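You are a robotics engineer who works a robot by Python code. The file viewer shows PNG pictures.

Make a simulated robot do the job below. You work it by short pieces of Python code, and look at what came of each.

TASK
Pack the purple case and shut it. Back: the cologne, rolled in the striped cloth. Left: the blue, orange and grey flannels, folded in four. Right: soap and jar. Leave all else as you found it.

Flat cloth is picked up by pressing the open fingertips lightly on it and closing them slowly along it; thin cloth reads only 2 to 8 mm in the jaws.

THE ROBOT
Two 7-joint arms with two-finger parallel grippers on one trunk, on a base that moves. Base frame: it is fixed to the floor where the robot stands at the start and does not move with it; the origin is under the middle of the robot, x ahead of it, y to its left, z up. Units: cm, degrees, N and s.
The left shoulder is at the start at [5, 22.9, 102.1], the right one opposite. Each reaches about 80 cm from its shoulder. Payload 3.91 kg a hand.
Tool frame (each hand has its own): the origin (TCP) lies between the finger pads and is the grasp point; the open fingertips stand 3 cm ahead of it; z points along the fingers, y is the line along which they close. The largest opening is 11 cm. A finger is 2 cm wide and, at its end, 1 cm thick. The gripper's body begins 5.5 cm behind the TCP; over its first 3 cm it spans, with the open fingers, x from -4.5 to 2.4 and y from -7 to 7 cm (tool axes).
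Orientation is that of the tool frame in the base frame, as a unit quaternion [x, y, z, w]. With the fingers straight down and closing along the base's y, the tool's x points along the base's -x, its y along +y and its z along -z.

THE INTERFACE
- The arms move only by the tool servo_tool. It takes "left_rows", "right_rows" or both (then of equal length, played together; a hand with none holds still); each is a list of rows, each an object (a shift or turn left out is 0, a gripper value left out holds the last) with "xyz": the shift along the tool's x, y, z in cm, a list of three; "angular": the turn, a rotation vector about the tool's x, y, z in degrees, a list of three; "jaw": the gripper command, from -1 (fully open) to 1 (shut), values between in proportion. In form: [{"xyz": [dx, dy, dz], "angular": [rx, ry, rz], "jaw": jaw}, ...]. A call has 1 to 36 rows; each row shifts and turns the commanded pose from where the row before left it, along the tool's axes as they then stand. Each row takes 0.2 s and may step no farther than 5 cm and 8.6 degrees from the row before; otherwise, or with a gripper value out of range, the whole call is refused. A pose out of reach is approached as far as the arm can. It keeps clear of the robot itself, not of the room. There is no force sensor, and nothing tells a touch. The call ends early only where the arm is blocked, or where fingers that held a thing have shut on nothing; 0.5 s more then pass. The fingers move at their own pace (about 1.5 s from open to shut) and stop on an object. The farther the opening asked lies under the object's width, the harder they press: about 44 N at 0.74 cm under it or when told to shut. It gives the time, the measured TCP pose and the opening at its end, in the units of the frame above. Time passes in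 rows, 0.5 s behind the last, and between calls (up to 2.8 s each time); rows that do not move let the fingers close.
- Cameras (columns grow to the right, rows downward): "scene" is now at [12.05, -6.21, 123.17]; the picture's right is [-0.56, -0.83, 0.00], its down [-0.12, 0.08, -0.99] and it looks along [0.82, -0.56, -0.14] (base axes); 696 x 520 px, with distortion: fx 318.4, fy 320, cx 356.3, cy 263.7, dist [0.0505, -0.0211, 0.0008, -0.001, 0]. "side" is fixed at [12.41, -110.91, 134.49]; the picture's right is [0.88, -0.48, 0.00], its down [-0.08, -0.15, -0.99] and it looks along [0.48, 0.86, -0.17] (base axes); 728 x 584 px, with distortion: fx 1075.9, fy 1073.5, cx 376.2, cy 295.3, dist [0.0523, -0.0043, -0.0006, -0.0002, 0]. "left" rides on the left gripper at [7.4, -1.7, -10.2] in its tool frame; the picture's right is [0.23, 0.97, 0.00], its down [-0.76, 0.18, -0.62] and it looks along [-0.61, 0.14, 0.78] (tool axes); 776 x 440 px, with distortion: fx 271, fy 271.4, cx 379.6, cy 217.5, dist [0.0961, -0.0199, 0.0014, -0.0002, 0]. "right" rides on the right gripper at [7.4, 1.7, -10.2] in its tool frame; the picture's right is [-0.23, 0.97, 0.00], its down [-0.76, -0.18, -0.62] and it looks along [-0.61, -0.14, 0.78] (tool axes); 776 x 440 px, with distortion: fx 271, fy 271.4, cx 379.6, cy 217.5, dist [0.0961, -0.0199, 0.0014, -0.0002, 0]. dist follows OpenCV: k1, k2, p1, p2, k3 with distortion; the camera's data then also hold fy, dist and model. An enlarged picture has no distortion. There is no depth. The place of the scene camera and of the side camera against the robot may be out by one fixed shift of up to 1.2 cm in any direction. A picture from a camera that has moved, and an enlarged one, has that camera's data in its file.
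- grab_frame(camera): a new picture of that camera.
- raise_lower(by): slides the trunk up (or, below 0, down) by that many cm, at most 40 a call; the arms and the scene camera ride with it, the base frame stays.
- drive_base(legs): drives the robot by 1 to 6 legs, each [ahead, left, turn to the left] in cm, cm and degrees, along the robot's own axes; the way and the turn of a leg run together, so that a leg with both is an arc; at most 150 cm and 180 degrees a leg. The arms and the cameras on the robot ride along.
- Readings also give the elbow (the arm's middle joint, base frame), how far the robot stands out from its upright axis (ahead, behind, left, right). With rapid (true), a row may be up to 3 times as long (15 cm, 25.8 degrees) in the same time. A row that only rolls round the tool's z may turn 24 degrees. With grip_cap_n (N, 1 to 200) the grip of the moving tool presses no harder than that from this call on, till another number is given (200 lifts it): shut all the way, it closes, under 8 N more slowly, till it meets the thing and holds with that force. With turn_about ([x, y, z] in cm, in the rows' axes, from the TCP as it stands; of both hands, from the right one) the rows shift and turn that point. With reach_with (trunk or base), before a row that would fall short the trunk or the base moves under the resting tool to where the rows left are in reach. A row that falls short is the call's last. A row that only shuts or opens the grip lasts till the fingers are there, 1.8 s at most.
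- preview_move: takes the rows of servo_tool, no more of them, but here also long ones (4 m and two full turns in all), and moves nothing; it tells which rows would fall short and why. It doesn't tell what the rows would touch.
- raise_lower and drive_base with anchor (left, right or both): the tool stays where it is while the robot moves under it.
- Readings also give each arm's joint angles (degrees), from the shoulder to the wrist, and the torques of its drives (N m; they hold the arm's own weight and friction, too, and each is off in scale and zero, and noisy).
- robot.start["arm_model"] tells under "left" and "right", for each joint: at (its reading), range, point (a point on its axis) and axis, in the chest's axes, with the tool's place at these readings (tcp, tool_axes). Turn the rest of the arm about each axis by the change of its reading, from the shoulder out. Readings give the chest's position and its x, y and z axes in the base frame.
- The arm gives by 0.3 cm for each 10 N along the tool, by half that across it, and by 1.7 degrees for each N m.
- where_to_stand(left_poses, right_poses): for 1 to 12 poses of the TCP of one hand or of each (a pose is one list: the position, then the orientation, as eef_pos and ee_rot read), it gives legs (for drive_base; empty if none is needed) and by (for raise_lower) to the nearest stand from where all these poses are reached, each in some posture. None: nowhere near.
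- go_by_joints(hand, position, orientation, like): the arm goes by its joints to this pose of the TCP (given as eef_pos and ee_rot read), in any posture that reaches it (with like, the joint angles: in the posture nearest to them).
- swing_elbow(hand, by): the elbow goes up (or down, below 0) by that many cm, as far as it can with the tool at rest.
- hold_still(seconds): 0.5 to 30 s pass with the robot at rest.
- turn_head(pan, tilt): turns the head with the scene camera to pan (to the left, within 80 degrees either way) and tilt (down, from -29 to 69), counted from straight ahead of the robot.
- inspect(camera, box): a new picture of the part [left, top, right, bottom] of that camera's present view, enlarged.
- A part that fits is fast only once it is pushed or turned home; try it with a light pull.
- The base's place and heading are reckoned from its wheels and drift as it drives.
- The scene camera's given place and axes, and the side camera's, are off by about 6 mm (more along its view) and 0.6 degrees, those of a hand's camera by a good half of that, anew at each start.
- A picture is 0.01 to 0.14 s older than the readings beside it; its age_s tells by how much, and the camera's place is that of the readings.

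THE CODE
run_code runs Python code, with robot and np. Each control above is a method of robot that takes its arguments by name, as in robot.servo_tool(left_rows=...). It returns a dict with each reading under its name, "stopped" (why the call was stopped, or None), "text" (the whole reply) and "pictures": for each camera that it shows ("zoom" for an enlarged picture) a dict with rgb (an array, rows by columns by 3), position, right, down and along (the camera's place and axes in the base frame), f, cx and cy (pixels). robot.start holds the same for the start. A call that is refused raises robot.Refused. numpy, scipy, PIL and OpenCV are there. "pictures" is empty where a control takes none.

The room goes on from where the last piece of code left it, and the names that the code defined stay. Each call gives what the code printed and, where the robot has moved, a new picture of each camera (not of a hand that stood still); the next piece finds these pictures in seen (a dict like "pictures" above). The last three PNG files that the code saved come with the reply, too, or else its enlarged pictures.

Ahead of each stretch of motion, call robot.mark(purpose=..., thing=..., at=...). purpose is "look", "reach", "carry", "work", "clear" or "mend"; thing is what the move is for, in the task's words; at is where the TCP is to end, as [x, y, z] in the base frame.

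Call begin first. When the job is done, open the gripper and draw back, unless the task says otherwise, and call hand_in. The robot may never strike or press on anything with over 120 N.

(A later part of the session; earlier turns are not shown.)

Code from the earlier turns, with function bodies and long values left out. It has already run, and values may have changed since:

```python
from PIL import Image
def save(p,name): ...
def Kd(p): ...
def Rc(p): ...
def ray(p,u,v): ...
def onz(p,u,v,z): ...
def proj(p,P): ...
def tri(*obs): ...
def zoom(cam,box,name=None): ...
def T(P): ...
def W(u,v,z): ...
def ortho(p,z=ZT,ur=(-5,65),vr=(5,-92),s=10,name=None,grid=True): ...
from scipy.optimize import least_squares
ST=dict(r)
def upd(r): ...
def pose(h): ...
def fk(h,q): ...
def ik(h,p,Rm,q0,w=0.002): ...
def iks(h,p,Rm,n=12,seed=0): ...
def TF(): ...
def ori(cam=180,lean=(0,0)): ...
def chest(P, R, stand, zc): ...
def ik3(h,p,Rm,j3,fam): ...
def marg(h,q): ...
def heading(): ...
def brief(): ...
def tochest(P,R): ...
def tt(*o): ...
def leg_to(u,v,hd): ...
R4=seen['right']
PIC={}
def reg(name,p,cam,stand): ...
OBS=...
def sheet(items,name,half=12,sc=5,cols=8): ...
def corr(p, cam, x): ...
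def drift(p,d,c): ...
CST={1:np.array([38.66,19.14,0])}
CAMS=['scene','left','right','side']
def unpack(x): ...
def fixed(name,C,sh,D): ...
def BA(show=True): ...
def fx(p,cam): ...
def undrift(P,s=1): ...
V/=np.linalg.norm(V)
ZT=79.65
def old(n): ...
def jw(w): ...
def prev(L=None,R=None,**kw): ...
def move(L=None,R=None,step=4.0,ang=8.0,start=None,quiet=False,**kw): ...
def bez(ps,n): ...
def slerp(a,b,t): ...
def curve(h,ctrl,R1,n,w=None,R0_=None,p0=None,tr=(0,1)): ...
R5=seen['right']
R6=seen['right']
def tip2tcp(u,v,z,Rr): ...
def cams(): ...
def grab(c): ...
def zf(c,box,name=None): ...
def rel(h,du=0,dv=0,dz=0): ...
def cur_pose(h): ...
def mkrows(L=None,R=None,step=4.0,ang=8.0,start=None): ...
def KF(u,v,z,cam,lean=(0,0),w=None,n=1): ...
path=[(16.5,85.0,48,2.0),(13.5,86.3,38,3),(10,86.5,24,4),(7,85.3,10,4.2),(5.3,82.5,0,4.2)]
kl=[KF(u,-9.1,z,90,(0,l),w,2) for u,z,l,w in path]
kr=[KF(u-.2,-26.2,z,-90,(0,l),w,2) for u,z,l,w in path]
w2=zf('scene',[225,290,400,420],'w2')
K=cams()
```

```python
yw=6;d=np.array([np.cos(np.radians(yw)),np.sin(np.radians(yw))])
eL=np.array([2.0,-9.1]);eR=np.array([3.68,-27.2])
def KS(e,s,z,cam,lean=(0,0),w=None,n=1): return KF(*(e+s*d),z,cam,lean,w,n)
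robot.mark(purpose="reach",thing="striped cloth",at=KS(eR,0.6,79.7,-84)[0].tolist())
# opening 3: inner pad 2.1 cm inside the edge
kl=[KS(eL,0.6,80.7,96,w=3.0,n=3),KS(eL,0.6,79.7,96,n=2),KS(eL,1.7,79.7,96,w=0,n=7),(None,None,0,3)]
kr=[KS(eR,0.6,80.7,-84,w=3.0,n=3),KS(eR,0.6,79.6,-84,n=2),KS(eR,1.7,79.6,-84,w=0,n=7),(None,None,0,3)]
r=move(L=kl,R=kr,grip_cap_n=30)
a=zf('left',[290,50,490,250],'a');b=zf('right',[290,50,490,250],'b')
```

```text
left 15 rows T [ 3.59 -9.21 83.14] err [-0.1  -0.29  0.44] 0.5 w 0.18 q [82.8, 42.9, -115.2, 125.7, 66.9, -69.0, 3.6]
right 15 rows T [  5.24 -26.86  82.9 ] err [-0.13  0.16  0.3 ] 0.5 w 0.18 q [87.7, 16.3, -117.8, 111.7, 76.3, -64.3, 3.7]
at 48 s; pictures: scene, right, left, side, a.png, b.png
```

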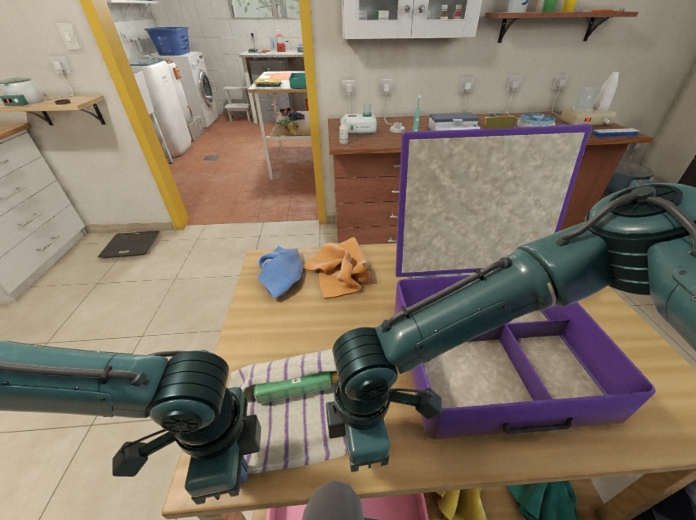

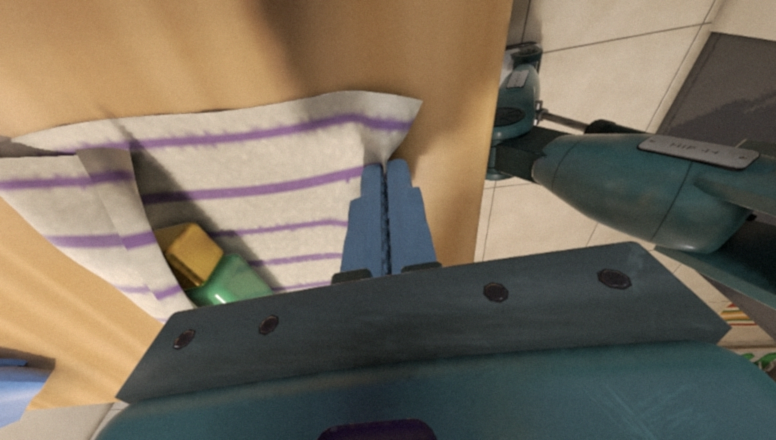

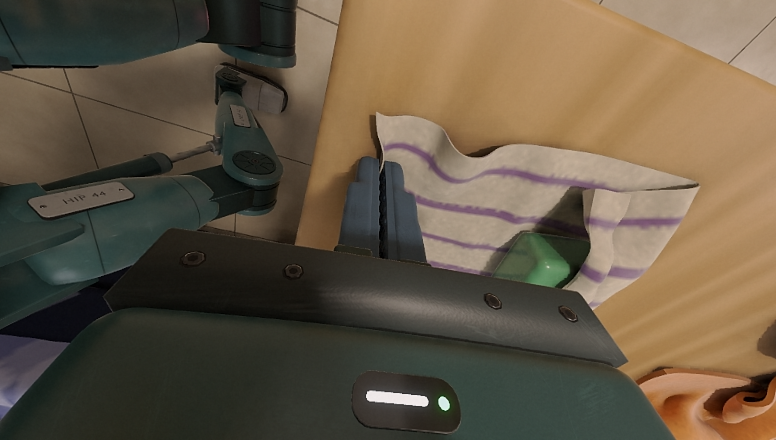

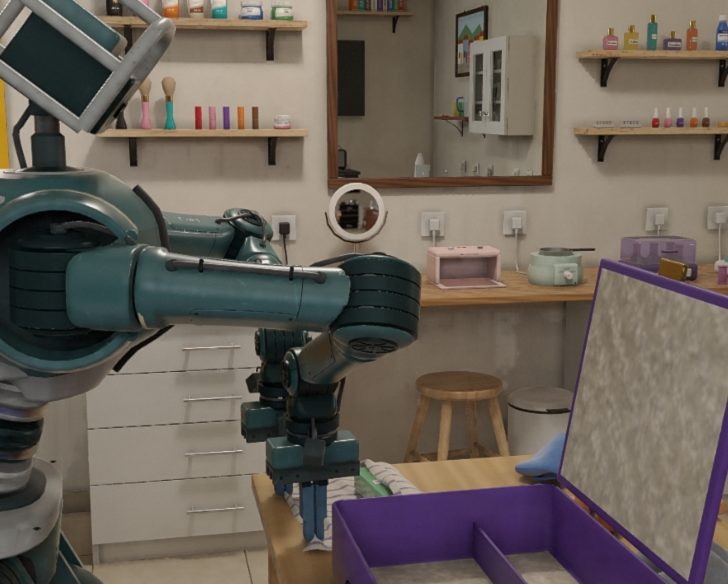

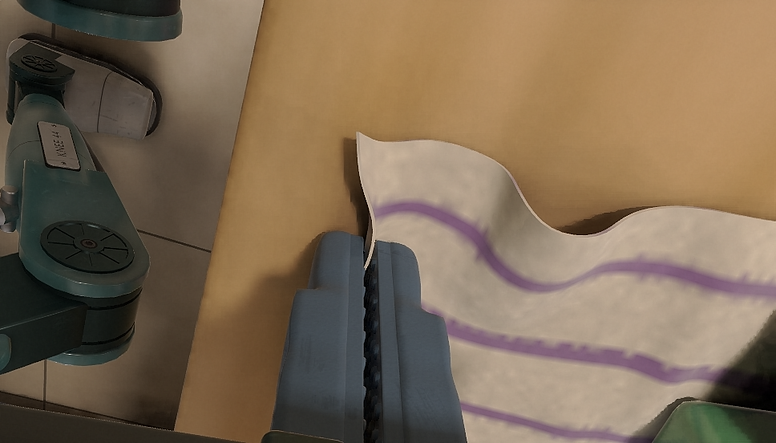

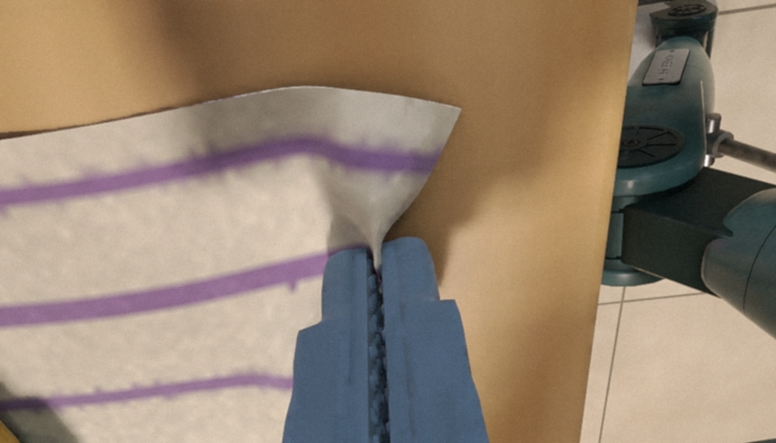

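```python
yw=8;d=np.array([np.cos(np.radians(yw)),np.sin(np.radians(yw))])
bL=np.array([13.3,-7.7]);bR=np.array([15.9,-25.6])
path=[(-10.1,82.5,0),(-8.9,86,2),(-6.3,89.3,5),(-2.8,91.3,9),(1,91.7,13),(4.5,90.4,17),(7.2,87.7,20),(8.3,84.6,21),(7.9,82.4,21)]
kl=[KS(bL,s,z,97,(188,l),n=2) for s,z,l in path];kr=[KS(bR,s,z,-83,(188,l),n=2) for s,z,l in path]
prev(L=kl,R=kr)
robot.mark(purpose="work",thing="striped cloth",at=kr[-1][0].tolist())
r=move(L=kl,R=kr)
a=zf('left',[200,40,480,270],'a');b=zf('right',[290,40,570,270],'b');w2=zf('scene',[225,310,400,440],'w2')
```

```text
preview 18 rows: every row is in reach
left 18 rows T [22.18 -6.54 85.22] err [-0.   -0.08  0.02] 0.6 w 0.18 q [82.0, 25.9, -104.7, 64.5, 106.5, -84.8, -47.4]
right 18 rows T [ 24.77 -24.35  85.21] err [-0.02 -0.    0.01] 0.8 w 0.18 q [78.2, -10.9, -104.5, 24.6, 106.1, -92.2, -61.6]
at 53 s; pictures: scene, right, left, side, a.png, b.png, w2.png
```

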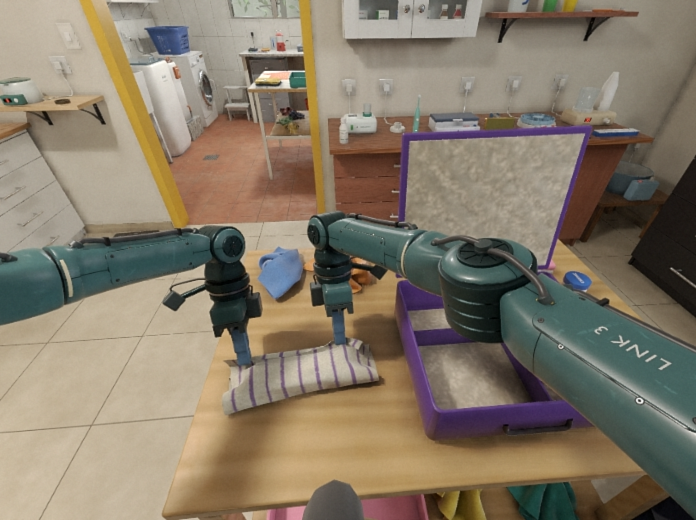

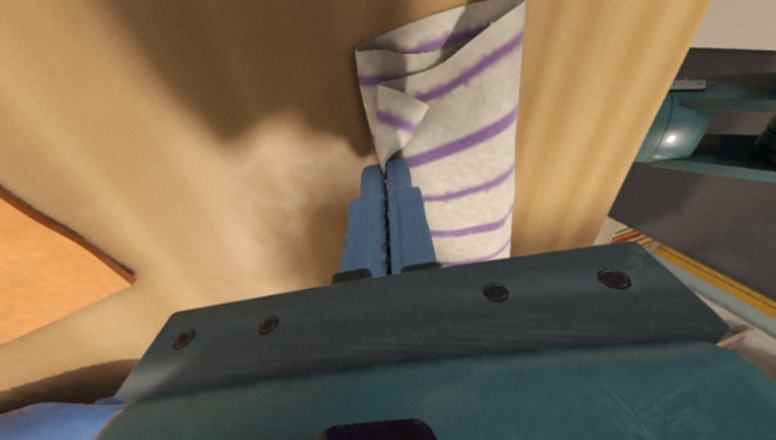

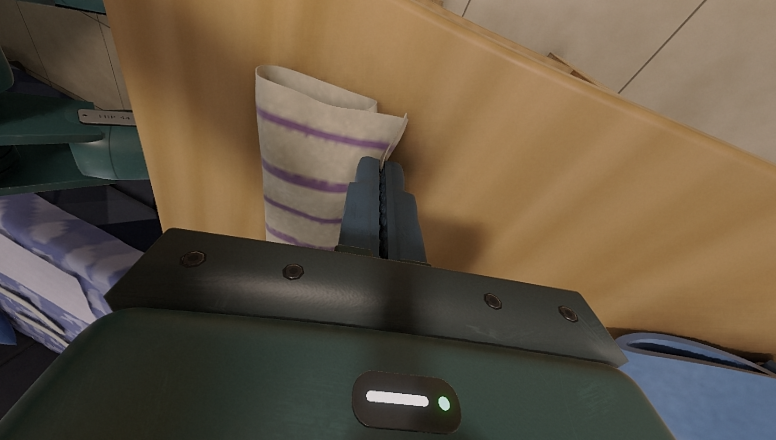

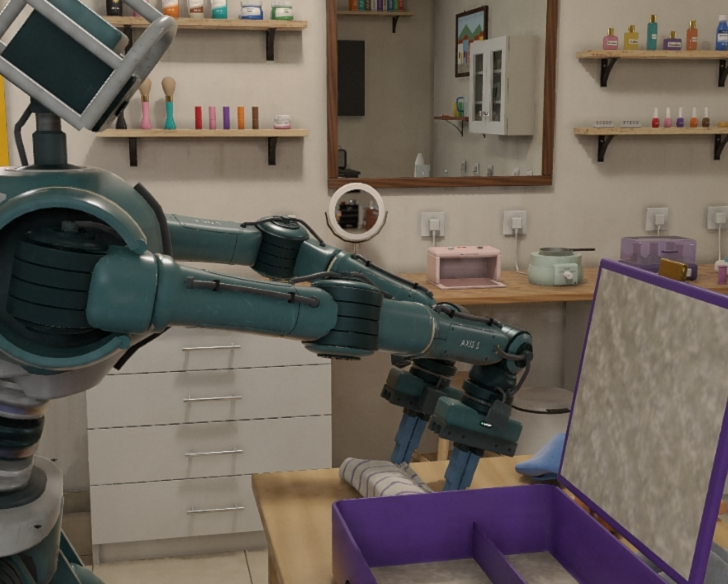

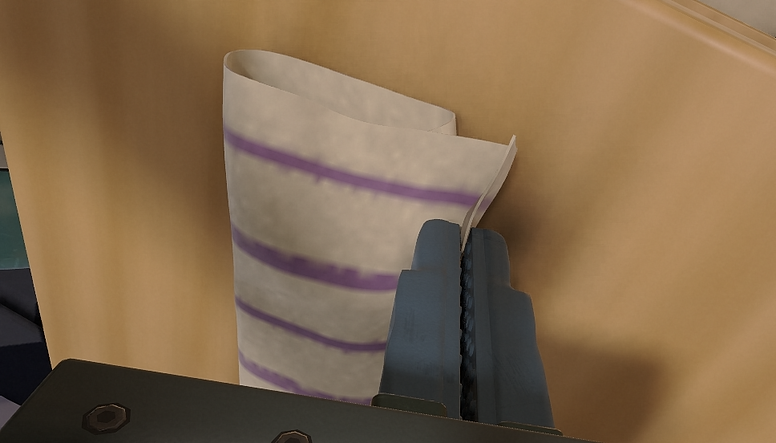

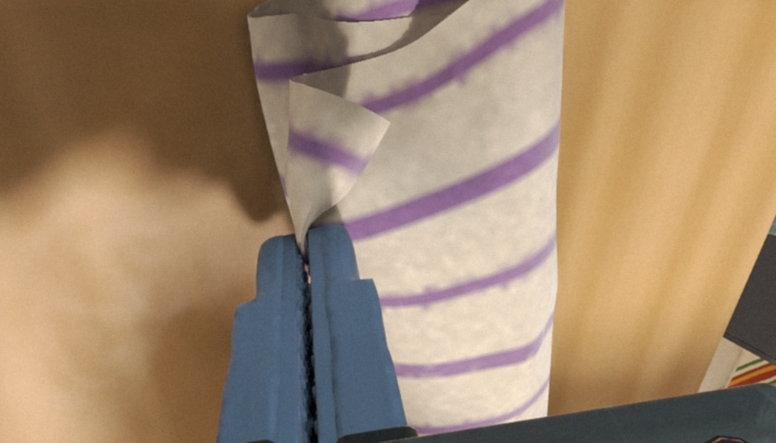

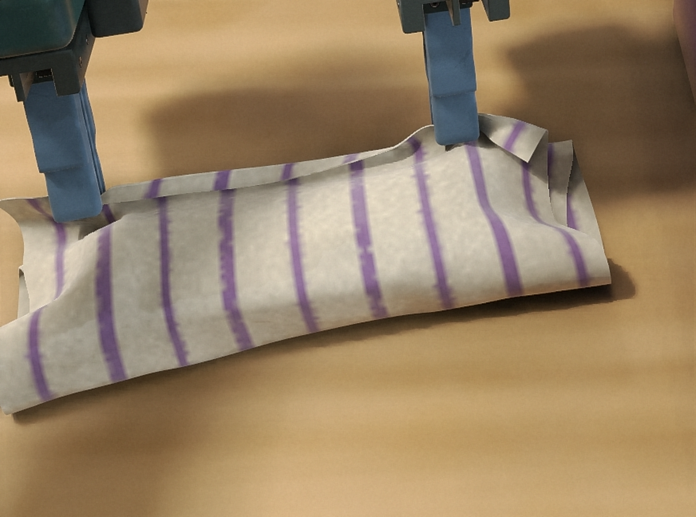

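```python
K=cams()
for z in (80,81.5,83): print(z,[T(onz(w2,u,v,z))[:2] for u,v in [(15,413),(120,380),(250,347),(380,317),(520,294),(610,284)]])
for z in (80,81.5,83): print('L',z,[T(onz(K['left'],u,v,z))[:2] for u,v in [(256,70),(257,112),(262,165),(265,203),(266,235),(377,100)]])
for z in (80,81.5,83): print('R',z,[T(onz(K['right'],u,v,z))[:2] for u,v in [(522,35),(517,112),(514,170),(512,210),(511,240),(357,50)]])
c=zf('side',[325,430,455,510],'c')
Image.fromarray(np.hstack([ortho(K['scene'],z=83,ur=(8,28),vr=(0,-36),s=24)])).save('o1.png')
```

```text
80 [array([12.41, -5.51]), array([13.52, -9.66]), array([ 14.61, -15.09]), array([ 15.59, -20.75]), array([ 16.23, -27.07]), array([ 16.41, -31.2 ])]
81.5 [array([11.61, -6.06]), array([ 12.69, -10.1 ]), array([ 13.74, -15.37]), array([ 14.7 , -20.87]), array([ 15.32, -27.01]), array([ 15.5 , -31.02])]
83 [array([10.8 , -6.61]), array([ 11.86, -10.53]), array([ 12.88, -15.65]), array([ 13.81, -20.99]), array([ 14.41, -26.94]), array([ 14.58, -30.84])]
L 80 [array([11.18, -5.98]), array([11.35, -8.59]), array([ 11.99, -12.58]), array([ 12.56, -16.22]), array([ 13.02, -20.06]), array([18.98, -4.07])]
L 81.5 [array([12.36, -5.29]), array([12.51, -7.65]), array([ 13.09, -11.25]), array([ 13.6 , -14.55]), array([ 14.01, -18.01]), array([19.4 , -3.56])]
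L 83 [array([13.53, -4.6 ]), array([13.67, -6.7 ]), array([14.18, -9.93]), array([ 14.64, -12.87]), array([ 15.01, -15.96]), array([19.82, -3.06])]
R 80 [array([ 14.15, -29.4 ]), array([ 13.45, -25.17]), array([ 12.72, -20.74]), array([ 12.1 , -16.79]), array([ 11.52, -13.16]), array([ 23.71, -30.2 ])]
R 81.5 [array([ 15.5 , -29.61]), array([ 14.87, -25.79]), array([ 14.21, -21.81]), array([ 13.66, -18.24]), array([ 13.13, -14.97]), array([ 24.12, -30.33])]
R 83 [array([ 16.85, -29.81]), array([ 16.29, -26.42]), array([ 15.7 , -22.87]), array([ 15.21, -19.7 ]), array([ 14.74, -16.78]), array([ 24.52, -30.46])]
at 56 s; pictures: c.png, o1.png
```

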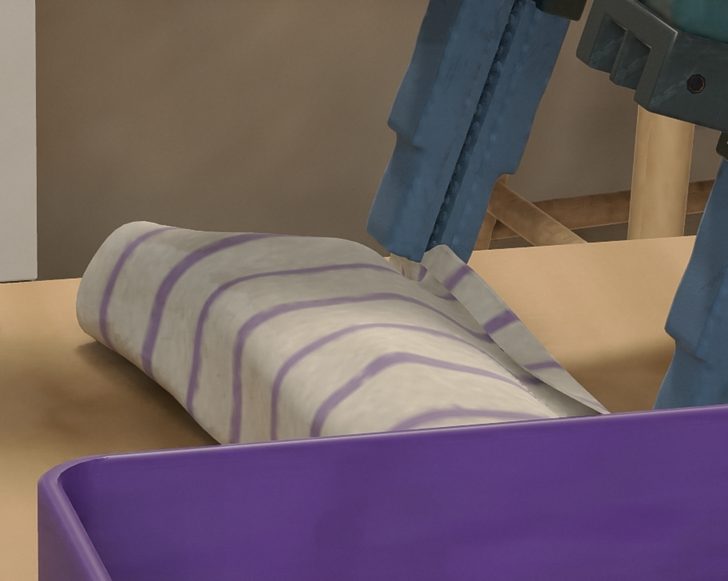

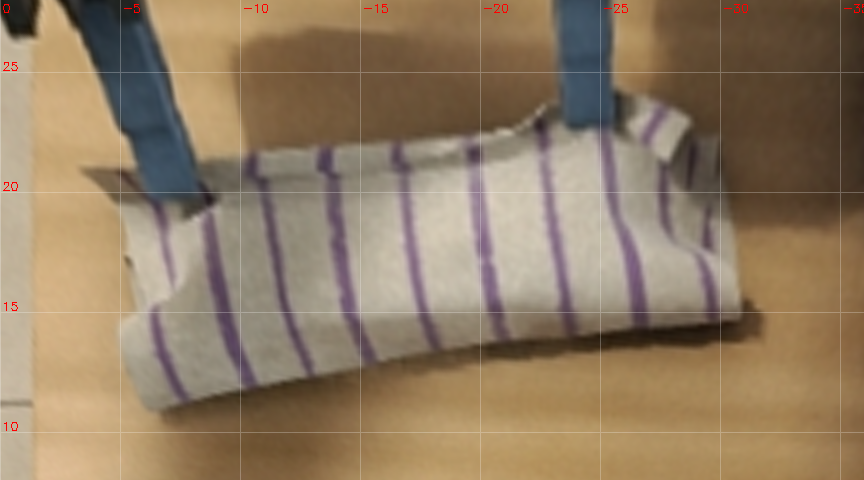

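```python
robot.mark(purpose="work",thing="striped cloth",at=KS(bR,9,81,-83,(188,18))[0].tolist())
kl=[KS(bL,9.3,81.9,97,(188,20),n=3),KS(bL,9.7,81.0,97,(188,18),n=2),KS(bL,9.7,81.0,97,(188,18),w=1.3,n=3),KS(bL,12.5,80.9,97,(188,10),w=1.3,n=4)]
kr=[KS(bR,8.7,81.9,-83,(188,20),n=3),KS(bR,8.9,81.0,-83,(188,18),n=2),KS(bR,8.9,81.0,-83,(188,18),w=1.3,n=3),KS(bR,11.8,80.9,-83,(188,10),w=1.3,n=4)]
prev(L=kl,R=kr)
r=move(L=kl,R=kr)
robot.mark(purpose="clear",thing="striped cloth",at=W(22,-20,92).tolist())
kl=[(P,Rr,4) for P,Rr,_ in curve('left',[W(27,-5.5,92),W(24,2,96),W(18,6,97)],ori(90),7)]
kr=[(P,Rr,min(9,1.3+1.5*(i+1))) for i,(P,Rr,_) in enumerate(curve('right',[W(28,-23.5,90),W(22,-21,93),W(18.5,-18,90)],ori(-82),7))]
r=move(L=kl,R=kr)
w2=zf('scene',[205,300,400,446],'w2')
```

```text
preview 12 rows: every row is in reach
left 12 rows T [26.26 -5.94 83.94] err [ 0.06 -0.05  0.09] 0.4 w 1.3 q [82.8, 24.6, -106.5, 62.1, 100.6, -76.6, -47.7]
right 12 rows T [ 28.13 -23.89  83.89] err [ 0.03 -0.    0.04] 0.5 w 1.3 q [79.0, -10.8, -108.0, 25.1, 104.8, -81.9, -61.3]
left 7 rows T [17.95  5.93 96.99] err [-0.05 -0.07 -0.01] 0.4 w 4.0 q [100.1, 59.1, -105.2, 102.5, 93.6, -82.2, -47.8]
right 7 rows T [ 18.5  -18.02  89.98] err [-0.   -0.02 -0.02] 0.6 w 8.97 q [92.8, 0.0, -109.5, 75.5, 97.4, -71.6, -23.6]
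at 65 s; pictures: scene, right, left, side, w2.png
```

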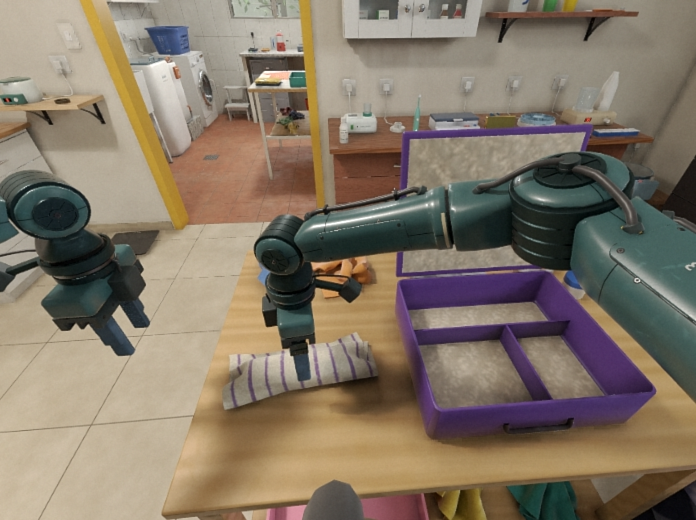

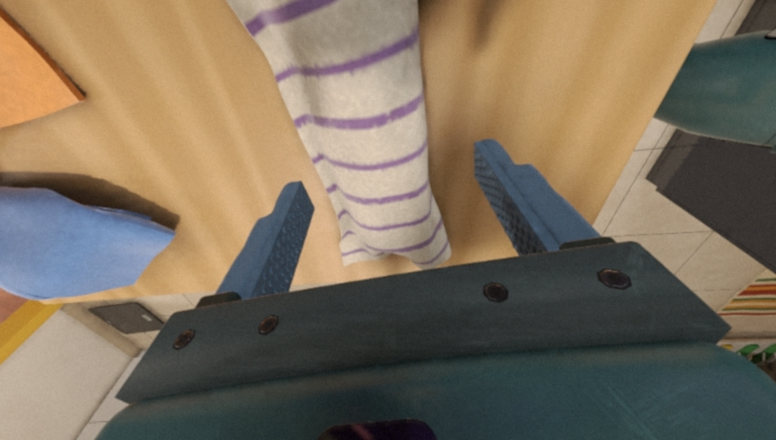

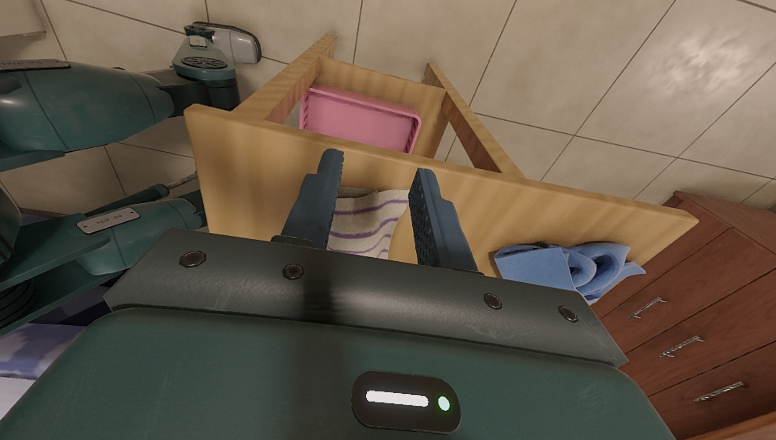

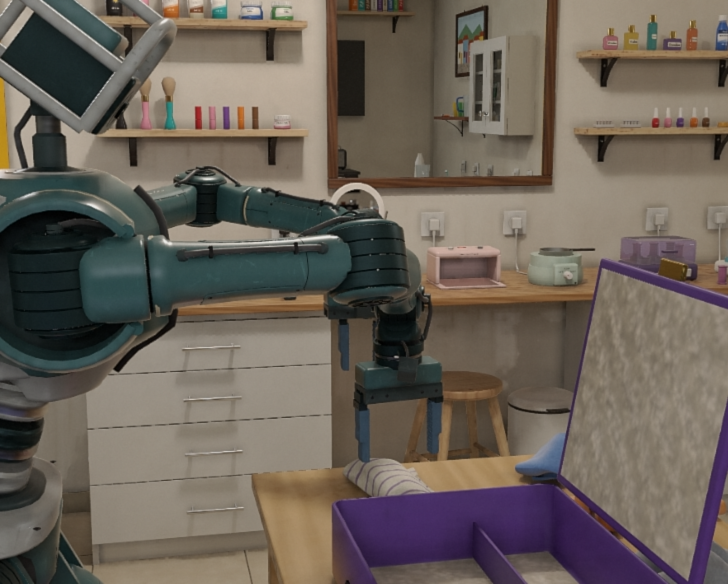

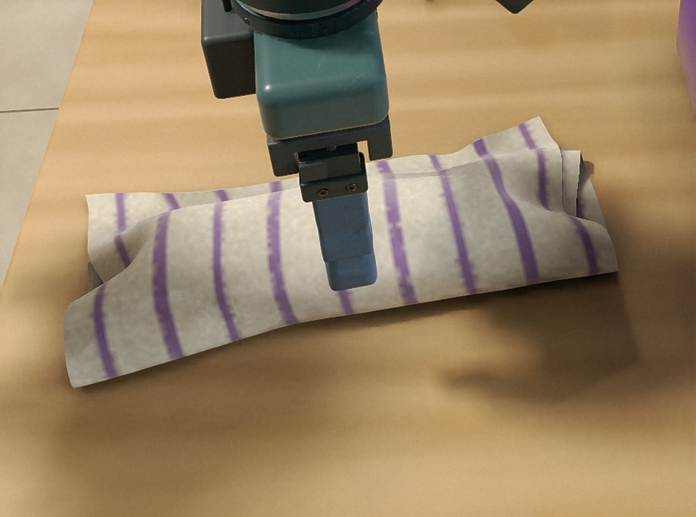

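```python
K=cams()
def intool(h,p,u,v,x):
    P,Rr=pose(h);o,r_=ray(p,u,v);o=Rr.inv().apply(o-P);r_=Rr.inv().apply(r_);return o+r_*(x-o[0])/r_[0]
print('finger',[intool('right',K['right'],u,v,1.0) for u,v in [(477,142),(496,140),(514,164),(533,165),(598,238),(301,182),(285,186),(272,214),(258,219),(214,294)]])
print('rail',[intool('right',K['right'],u,v,2.4) for u,v in [(175,312),(637,242),(118,398),(731,327)]])
for z in(82,83.2): print(z,[T(onz(K['right'],u,v,z))[:2] for u,v in [(418,32),(423,100),(428,148),(429,183),(432,205),(288,72),(310,120),(325,160),(340,192),(352,220)]])
cz=zf('scene',[385,255,595,412],'cz')
Image.fromarray(np.hstack([ortho(K['scene'],z=83.2,ur=(8,28),vr=(0,-36),s=24)])).save('o1.png')
```

```text
finger [array([1.  , 4.8 , 2.65]), array([1.  , 5.59, 2.42]), array([1.  , 5.54, 0.04]), array([ 1. ,  6.1, -0.3]), array([ 1.  ,  6.01, -4.44]), array([ 1.  , -4.35,  2.39]), array([ 1.  , -5.22,  2.3 ]), array([ 1.  , -5.14, -0.14]), array([ 1.  , -5.75, -0.34]), array([ 1.  , -5.76, -4.34])]
rail [array([ 2.4 , -5.03, -5.97]), array([ 2.4 ,  5.56, -5.92]), array([ 2.4 , -4.97, -7.82]), array([ 2.4 ,  5.56, -7.69])]
82 [array([ 16.27, -23.74]), array([ 15.94, -20.31]), array([ 15.55, -17.12]), array([ 15.41, -14.25]), array([ 15.12, -12.12]), array([ 23.86, -22.51]), array([ 23.32, -19.73]), array([ 22.99, -16.84]), array([ 22.42, -14.02]), array([ 21.92, -11.1 ])]
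83.2 [array([ 16.38, -23.86]), array([ 16.07, -20.66]), array([ 15.71, -17.68]), array([ 15.58, -15.  ]), array([ 15.31, -13.02]), array([ 23.47, -22.72]), array([ 22.96, -20.12]), array([ 22.65, -17.42]), array([ 22.12, -14.79]), array([ 21.66, -12.06])]
at 65 s; pictures: cz.png, o1.png
```

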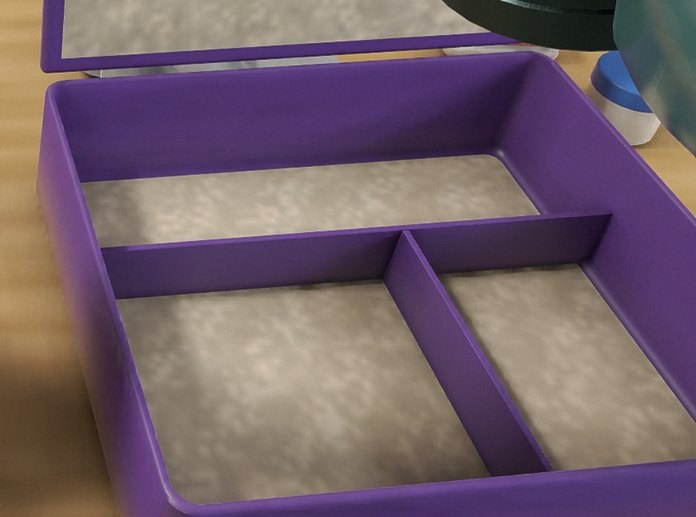

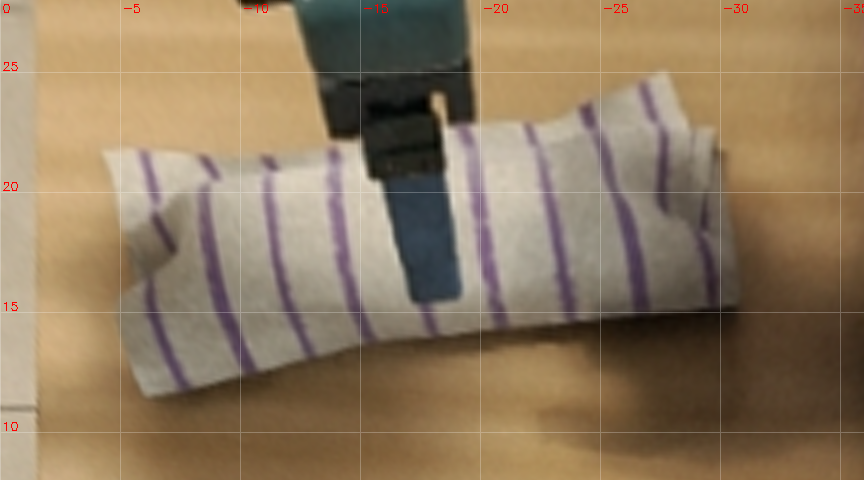

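```python
fr=zoom('right',[265,120,535,240],'fr');fl=zoom('left',[300,135,460,235],'fl')
for h,f in(('right',fr),('left',fl)):
    p,Rr=pose(h);w=ST[h+'_grip_width']
    print(h,[(x,s,proj(f,p+Rr.apply([x,s*w/2,3]))[0].round(0)) for s in(-1,1) for x in(1,-1)])
print('case',[T(onz(cz,u,v,80.35)) for u,v in [(82,182),(495,153),(118,298),(384,281),(580,263)]],[T(onz(cz,u,v,84.55)) for u,v in [(103,247),(405,230),(611,213),(550,468)]],[T(onz(cz,u,v,88.6)) for u,v in [(62,84),(525,54),(60,130),(185,502),(690,461)]])
```

```text
right [(1, -1, array([ 78., 215.])), (-1, -1, array([120., 299.])), (1, 1, array([560., 112.])), (-1, 1, array([566., 211.]))]
left [(1, -1, array([241.,  65.])), (-1, -1, array([217., 209.])), (1, 1, array([569., 135.])), (-1, 1, array([521., 269.]))]
case [array([ 32.56, -39.97,  80.35]), array([ 33.  , -68.69,  80.35]), array([ 23.08, -40.19,  80.35]), array([ 23.06, -56.52,  80.35]), array([ 23.45, -69.09,  80.35])] [array([ 23.55, -38.92,  84.55]), array([ 23.42, -56.75,  84.55]), array([ 23.73, -69.47,  84.55]), array([  8.64, -57.14,  84.55])] [array([ 33.21, -38.03,  88.6 ]), array([ 33.73, -68.17,  88.6 ]), array([ 29.15, -37.13,  88.6 ]), array([  6.31, -38.17,  88.6 ]), array([  6.41, -60.68,  88.6 ])]
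at 65 s; pictures: fr.png, fl.png
```

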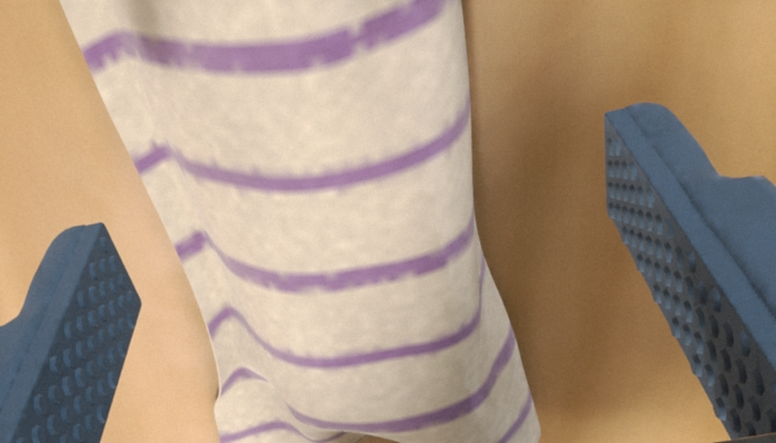

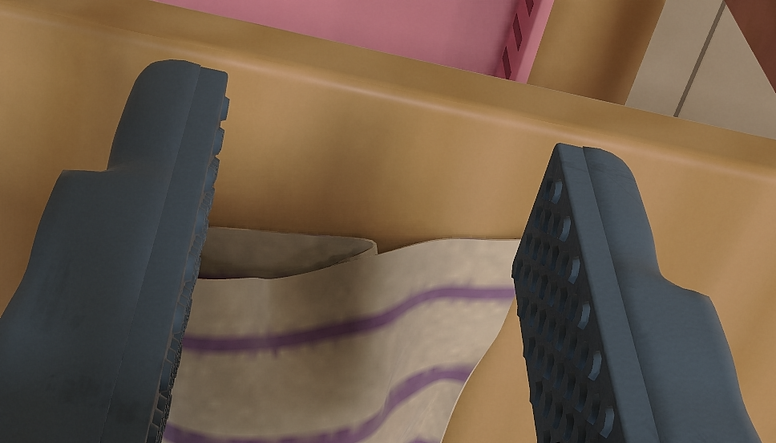

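```python
KNOWN=[]
for h,f,pts in(('right',fr,[(1,-1,103,223),(-1,-1,141,304),(1,1,605,113),(-1,1,607,213)]),('left',fl,[(1,-1,228,72),(1,1,558,143),(-1,1,511,274)])):
    p,Rr=pose(h);w=ST[h+'_grip_width']
    for x,s,u,v in pts: KNOWN.append((f,h,p+Rr.apply([x*0.95,s*w/2,2.97]),(u,v),0.06))
p,Rr=pose('right');w2raw=zoom('scene',[205,300,400,446])
KNOWN.append((w2raw,'scene',p+Rr.apply([0,8.97/2+0.8,2.8]),(354,287),0.3))
reg('R6',R6,'right',1);reg('R5',R5,'right',1);reg('L7',seen['left'],'left',1);reg('R7',seen['right'],'right',1)
OBS['cFL']['R6']=(597,163);OBS['tBR']['R5']=(161,113);OBS['tFR']['R5']=(757,106);OBS['tFL']['L7']=(186,104);OBS['tBL']['L7']=(698,220);OBS['or1']['R7']=(83,96);OBS['or1']['R6']=(67,154)
def BA(show=True):
    keys=list(OBS);X0=[tri(*[(PIC[n][0],*uv) for n,uv in OBS[k].items()])[0] for k in keys]
    x0=np.r_[np.zeros(27+3*max(CST)),np.ravel(X0)]
    def f(x,det=False):
        C,sh,D,X=unpack(x);Q={n:fixed(n,C,sh,D) for n in PIC};res=[];dd=[]
        for k,P in zip(keys,X):
            for n,uv in OBS[k].items():
                q=Q[n];e=(proj(q,P)[0]-uv);dist=np.linalg.norm(P-q['position'])
                sg=np.hypot(0.8,q['f']/dist*(0.25 if PIC[n][1] in('left','right') else 0.12))
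                res+=list(e/sg);dd.append((k,n,np.round(e*dist/q['f'],2)))
        for p,cam,P,uv,s in KNOWN:
            q=corr(p,cam,C[cam])
            if cam in('scene','side'): q['position']=q['position']+sh
            e=(proj(q,P)[0]-uv)*np.linalg.norm(P-q['position'])/q['f'];res+=list(e/s);dd.append(('known',cam,np.round(e,2)*3))
        for c in CAMS:
            s=0.45 if c in('scene','side') else 0.3;res+=list(C[c][:3]/s)+list(C[c][3:]/s)
        res+=list(sh/0.5)
        for d in D.values(): res+=list(d/1.5)
        zs=[P[2] for k,P in zip(keys,X) if k[0]=='c'];res+=list((np.array(zs)-79.95)/0.1)
        return dd if det else np.array(res)
    s=least_squares(f,x0,loss='soft_l1');C,sh,D,X=unpack(s.x)
    if show:
        print(C,sh,D)
        for k,P in zip(keys,X): print(k,T(P))
        print([d for d in f(s.x,True) if np.abs(d[2]).max()>0.4])
    return C,sh,D,dict(zip(keys,X))
C,sh,D,XP=BA()
print([T(undrift(XP[k])) for k in('tFL','tFR','tBL','tBR')])
K=cams();cz=zf('scene',[385,255,595,412]);r4=fx(R4,'right')
print('case',[T(onz(cz,u,v,80.5)) for u,v in [(82,182),(495,153),(118,298),(384,281),(580,263)]],[T(onz(cz,u,v,84.7)) for u,v in [(103,247),(405,230),(611,213),(550,468)]],[T(onz(cz,u,v,88.7)) for u,v in [(62,84),(525,54),(60,130),(185,502),(690,461)]])
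print(tt((cz,405,230),(r4,335,259),(old('y1'),385,218)),tt((cz,611,213),(r4,339,164),(old('y1'),585,239)),tt((cz,495,153),(r4,288,172),(old('y1'),549,212)))
for z in(82,83.2): print(z,[T(onz(K['right'],u,v,z))[:2] for u,v in [(418,32),(423,100),(428,148),(429,183),(432,205),(288,72),(310,120),(325,160),(340,192),(352,220)]])
```

```text
{'scene': array([ 0.15,  0.21,  0.04, -0.32, -0.1 ,  0.15]), 'left': array([ 0.18, -0.01, -0.28, -0.09, -0.21, -0.15]), 'right': array([-0.53, -0.13,  0.45, -0.11, -0.24, -0.05]), 'side': array([-0.02,  0.03,  0.32, -0.46,  0.52, -0.13])} [-0.74  0.55 -0.01] {1: array([-0.45, -0.08,  0.08])}
cFL [ 2.65 -4.05 79.8 ]
cFR [  2.31 -31.02  79.92]
cBL [32.82 -4.48 79.9 ]
cBR [ 32.36 -31.67  79.94]
tFL [-0.36 -0.14 79.28]
tFR [ -0.31 -89.82  79.67]
tBR [ 59.26 -89.63  79.53]
tBL [59.06  0.08 79.43]
lab1 [ 24.96 -80.46  86.03]
or1 [ 37.47 -21.52  80.35]
bl1 [43.16 -5.69 82.51]
divR [ 23.23 -69.51  84.69]
[('cFL', 'R0', array([ 0.95, -0.13])), ('cFL', 'L4', array([-0.11,  0.46])), ('cBL', 'S3', array([ 0.23, -0.42])), ('cBL', 'L3', array([ 0.32, -0.49])), ('tFL', 'L4', array([0.08, 0.42])), ('tFL', 'L7', array([-0.02,  0.89])), ('tFR', 'S1', array([0.42, 0.33])), ('known', 'scene', array([-0.27, -1.08]))]
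[array([ 0.08,  0.03, 79.28]), array([  0.  , -89.65,  79.67]), array([59.5 ,  0.17, 79.43]), array([ 59.57, -89.54,  79.53])]
case [array([ 32.39, -39.96,  80.5 ]), array([ 32.8 , -68.58,  80.5 ]), array([ 22.95, -40.18,  80.5 ]), array([ 22.91, -56.44,  80.5 ]), array([ 23.28, -68.97,  80.5 ])] [array([ 23.41, -38.91,  84.7 ]), array([ 23.26, -56.67,  84.7 ]), array([ 23.55, -69.34,  84.7 ]), array([  8.54, -57.05,  84.7 ])] [array([ 33.07, -38.04,  88.7 ]), array([ 33.54, -68.08,  88.7 ]), array([ 29.03, -37.14,  88.7 ]), array([  6.26, -38.16,  88.7 ]), array([  6.34, -60.6 ,  88.7 ])]
(array([ 23.14, -56.71,  84.73]), array([0.11, 0.22, 0.12])) (array([ 23.47, -69.21,  84.82]), array([0.03, 0.13, 0.11])) (array([ 32.96, -68.83,  80.32]), array([0.09, 0.1 , 0.06]))
82 [array([ 16.44, -23.68]), array([ 16.12, -20.33]), array([ 15.74, -17.21]), array([ 15.6, -14.4]), array([ 15.32, -12.32]), array([ 23.85, -22.48]), array([ 23.33, -19.76]), array([ 23.  , -16.94]), array([ 22.45, -14.18]), array([ 21.97, -11.32])]
83.2 [array([ 16.55, -23.8 ]), array([ 16.25, -20.68]), array([ 15.9 , -17.77]), array([ 15.77, -15.16]), array([ 15.51, -13.22]), array([ 23.46, -22.69]), array([ 22.97, -20.15]), array([ 22.67, -17.52]), array([ 22.15, -14.95]), array([ 21.7 , -12.29])]
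at 65 s; pictures: 082_zoom.png, 083_zoom.png
```

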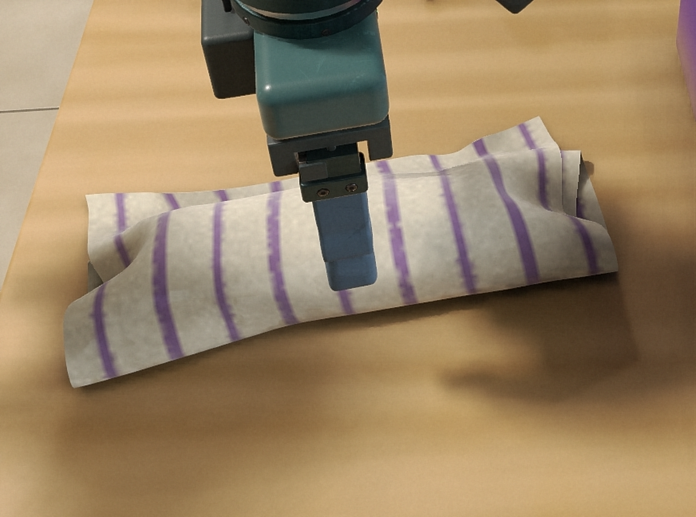

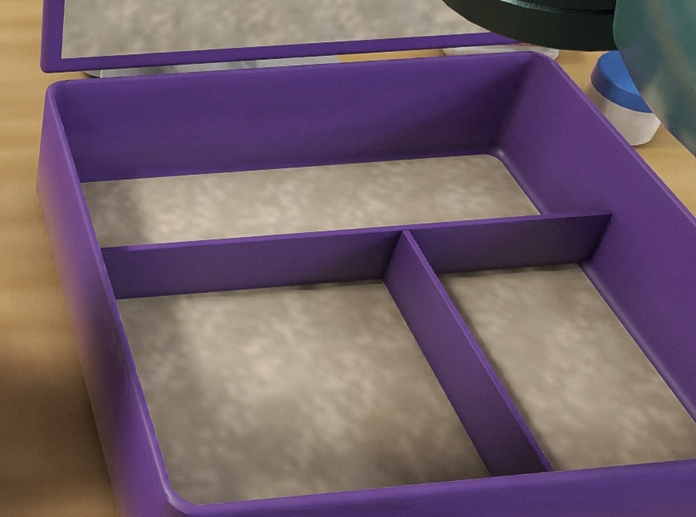

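```python
kr=[KF(18.4,-16.8,84,-82,w=8.8,n=2),KF(18.3,-16.8,80.7,-82,w=8.6,n=3),KF(18.2,-16.8,80.7,-82,w=4.0,n=5),(None,None,0,2)]
robot.mark(purpose="reach",thing="cologne rolled in the striped cloth",at=kr[2][0].tolist())
r=move(R=kr,grip_cap_n=35)
Pb=KF(28.2,-52.4,81.0,-89.2,(0,6))
robot.mark(purpose="carry",thing="cologne rolled in the striped cloth",at=Pb[0].tolist())
if 4.5<ST['right_grip_width']<6.8:
    r=move(R=[KF(18.3,-16.8,83,-82,n=2),KF(19,-18.5,89,-84,n=3)])
w2=zf('scene',[185,270,420,446],'w2')
```

```text
right 12 rows T [ 18.27 -16.83  83.68] err [ 0.07 -0.03 -0.02] 0.3 w 5.23 q [86.1, -4.1, -113.3, 68.7, 94.7, -66.9, -24.8]
right 5 rows T [ 19.03 -18.52  92.  ] err [ 0.03 -0.02  0.  ] 0.4 w 5.23 q [95.3, 1.1, -108.9, 75.8, 99.8, -73.0, -23.2]
at 71 s; pictures: scene, right, side, w2.png
```

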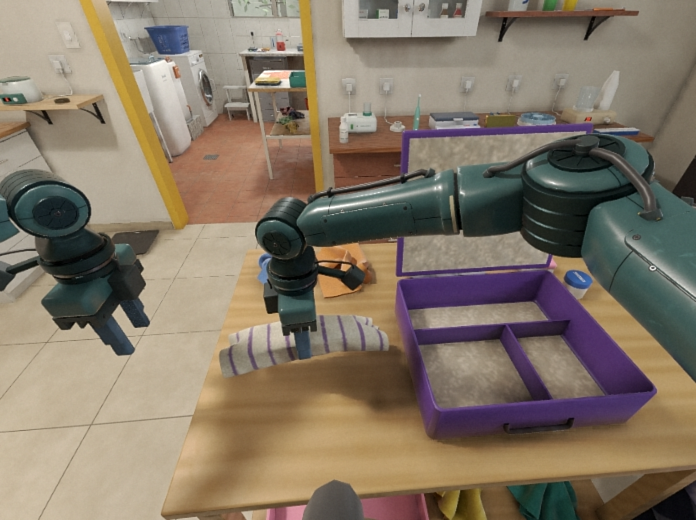

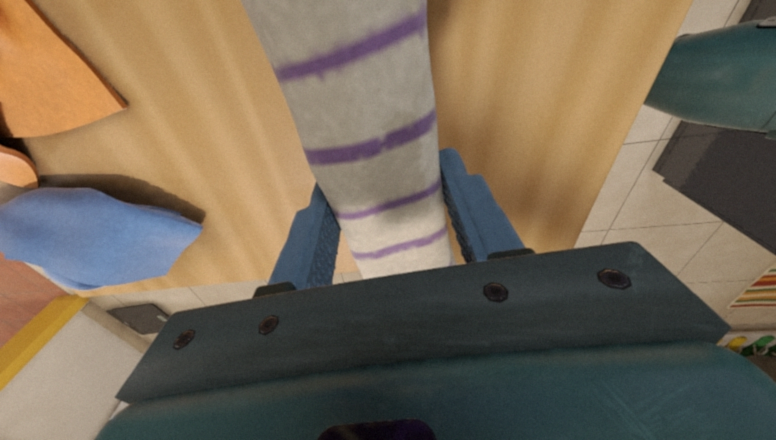

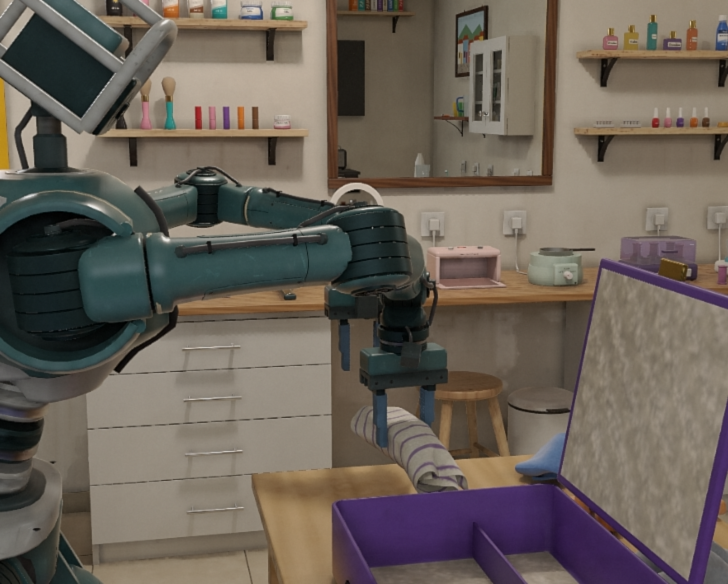

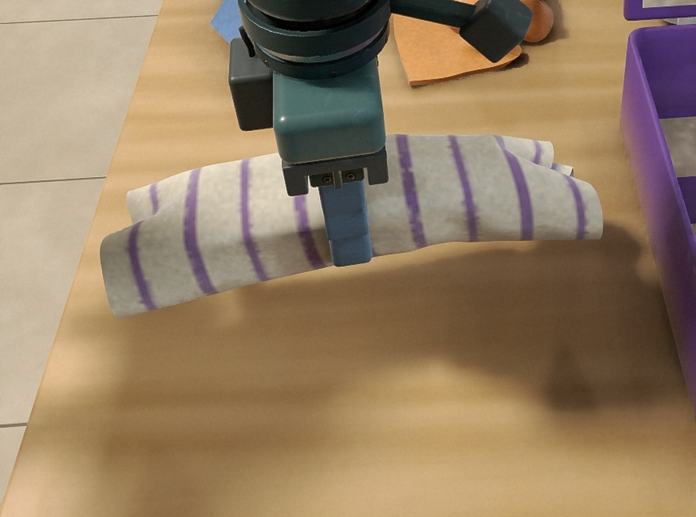

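```python
c=zf('side',[330,390,480,505],'c')
def onv(p,u,v,vv):
    o,r_=ray(p,u,v);t=(vv-T(o)[1])/(r_@V);return T(o+t*r_)
K=cams();print(onv(K['side'],440,492,-31),onv(K['side'],465,488,-31),onv(K['side'],425,425,-23),onv(K['side'],385,408,-10),onv(K['side'],352,420,-4))
Rb1=ori(-89.2,(0,8))
k=curve('right',[W(20,-21,102),W(21,-48,102),W(23.5,-52.2,94.5)],Rb1,11)
prev(R=k)
r=move(R=k)
cz=zf('scene',[385,255,595,412],'cz')
```

```text
[ 20.35 -31.    86.37] [ 23.61 -31.    86.67] [ 20.38 -23.    92.72] [ 17.81 -10.    91.5 ] [14.12 -4.   88.17]
preview 14 rows: every row is in reach
right 14 rows T [ 23.43 -52.4   94.32] err [-0.07 -0.2  -0.18] 0.4 w 5.23 q [103.0, 52.3, -115.1, 96.5, 90.6, -68.4, -46.6]
at 75 s; pictures: scene, right, side, c.png, cz.png
```

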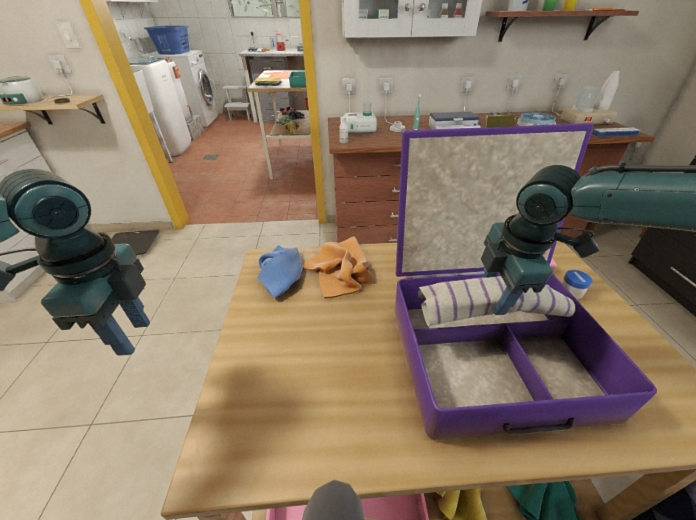

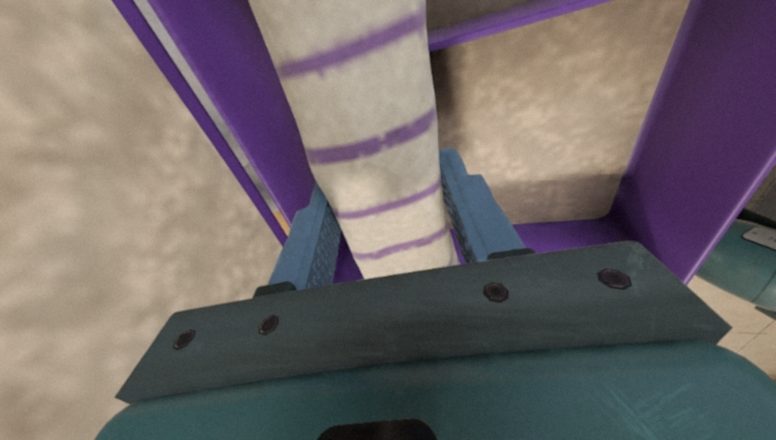

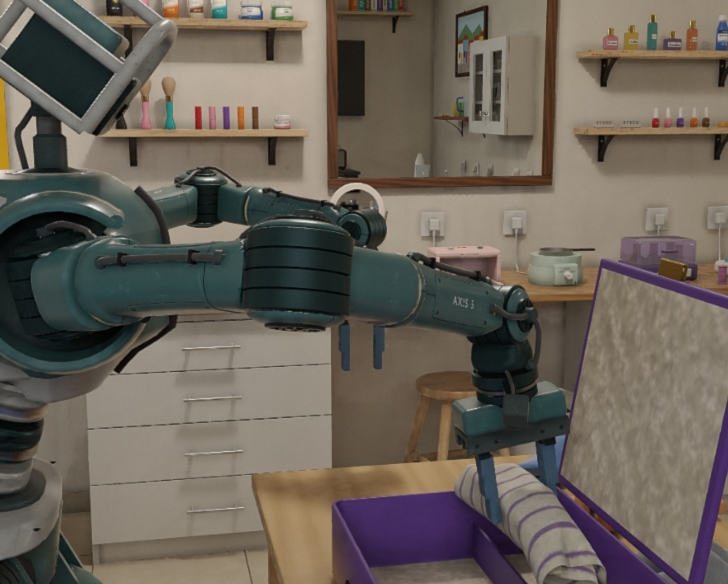

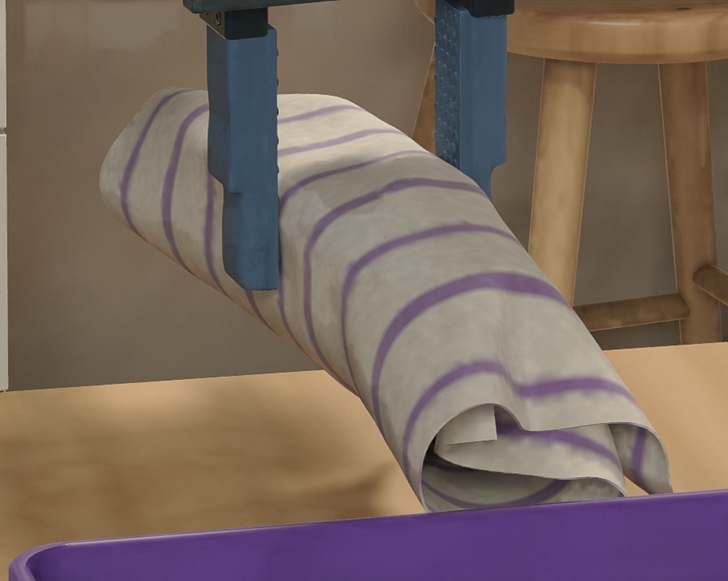

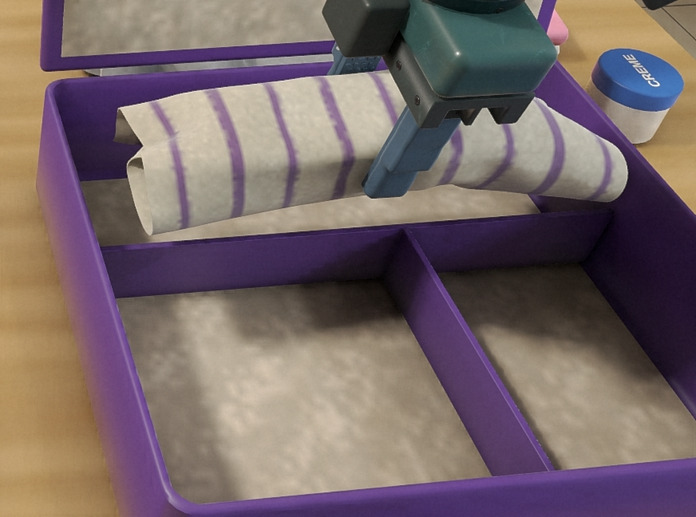

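```python
t0=np.array(ST['right_joint torques'])
kr=[KF(26.4,-52.3,90.4,-89.2,(0,8),n=2),KF(28.4,-52.3,88.4,-89.2,(0,8),n=2),KF(28.5,-52.3,84.5,-89.2,(0,7),n=3),KF(28.4,-52.3,82.3,-89.2,(0,5),n=2),KF(28.4,-52.3,81.45,-89.2,(0,5),n=2)]
robot.mark(purpose="carry",thing="cologne rolled in the striped cloth",at=kr[-1][0].tolist())
r=move(R=kr);print(np.array(ST['right_joint torques'])-t0)
cz=zf('scene',[385,255,595,412],'cz')
```

```text
right 11 rows T [ 28.06 -52.37  84.5 ] err [-0.07 -0.07  0.06] 0.4 w 5.23 q [88.8, 40.7, -114.8, 74.7, 93.2, -60.6, -55.9]
[ 0.03  0.86 -1.34 -0.23  0.12 -0.05 -0.07]
at 78 s; pictures: scene, right, side, cz.png
```

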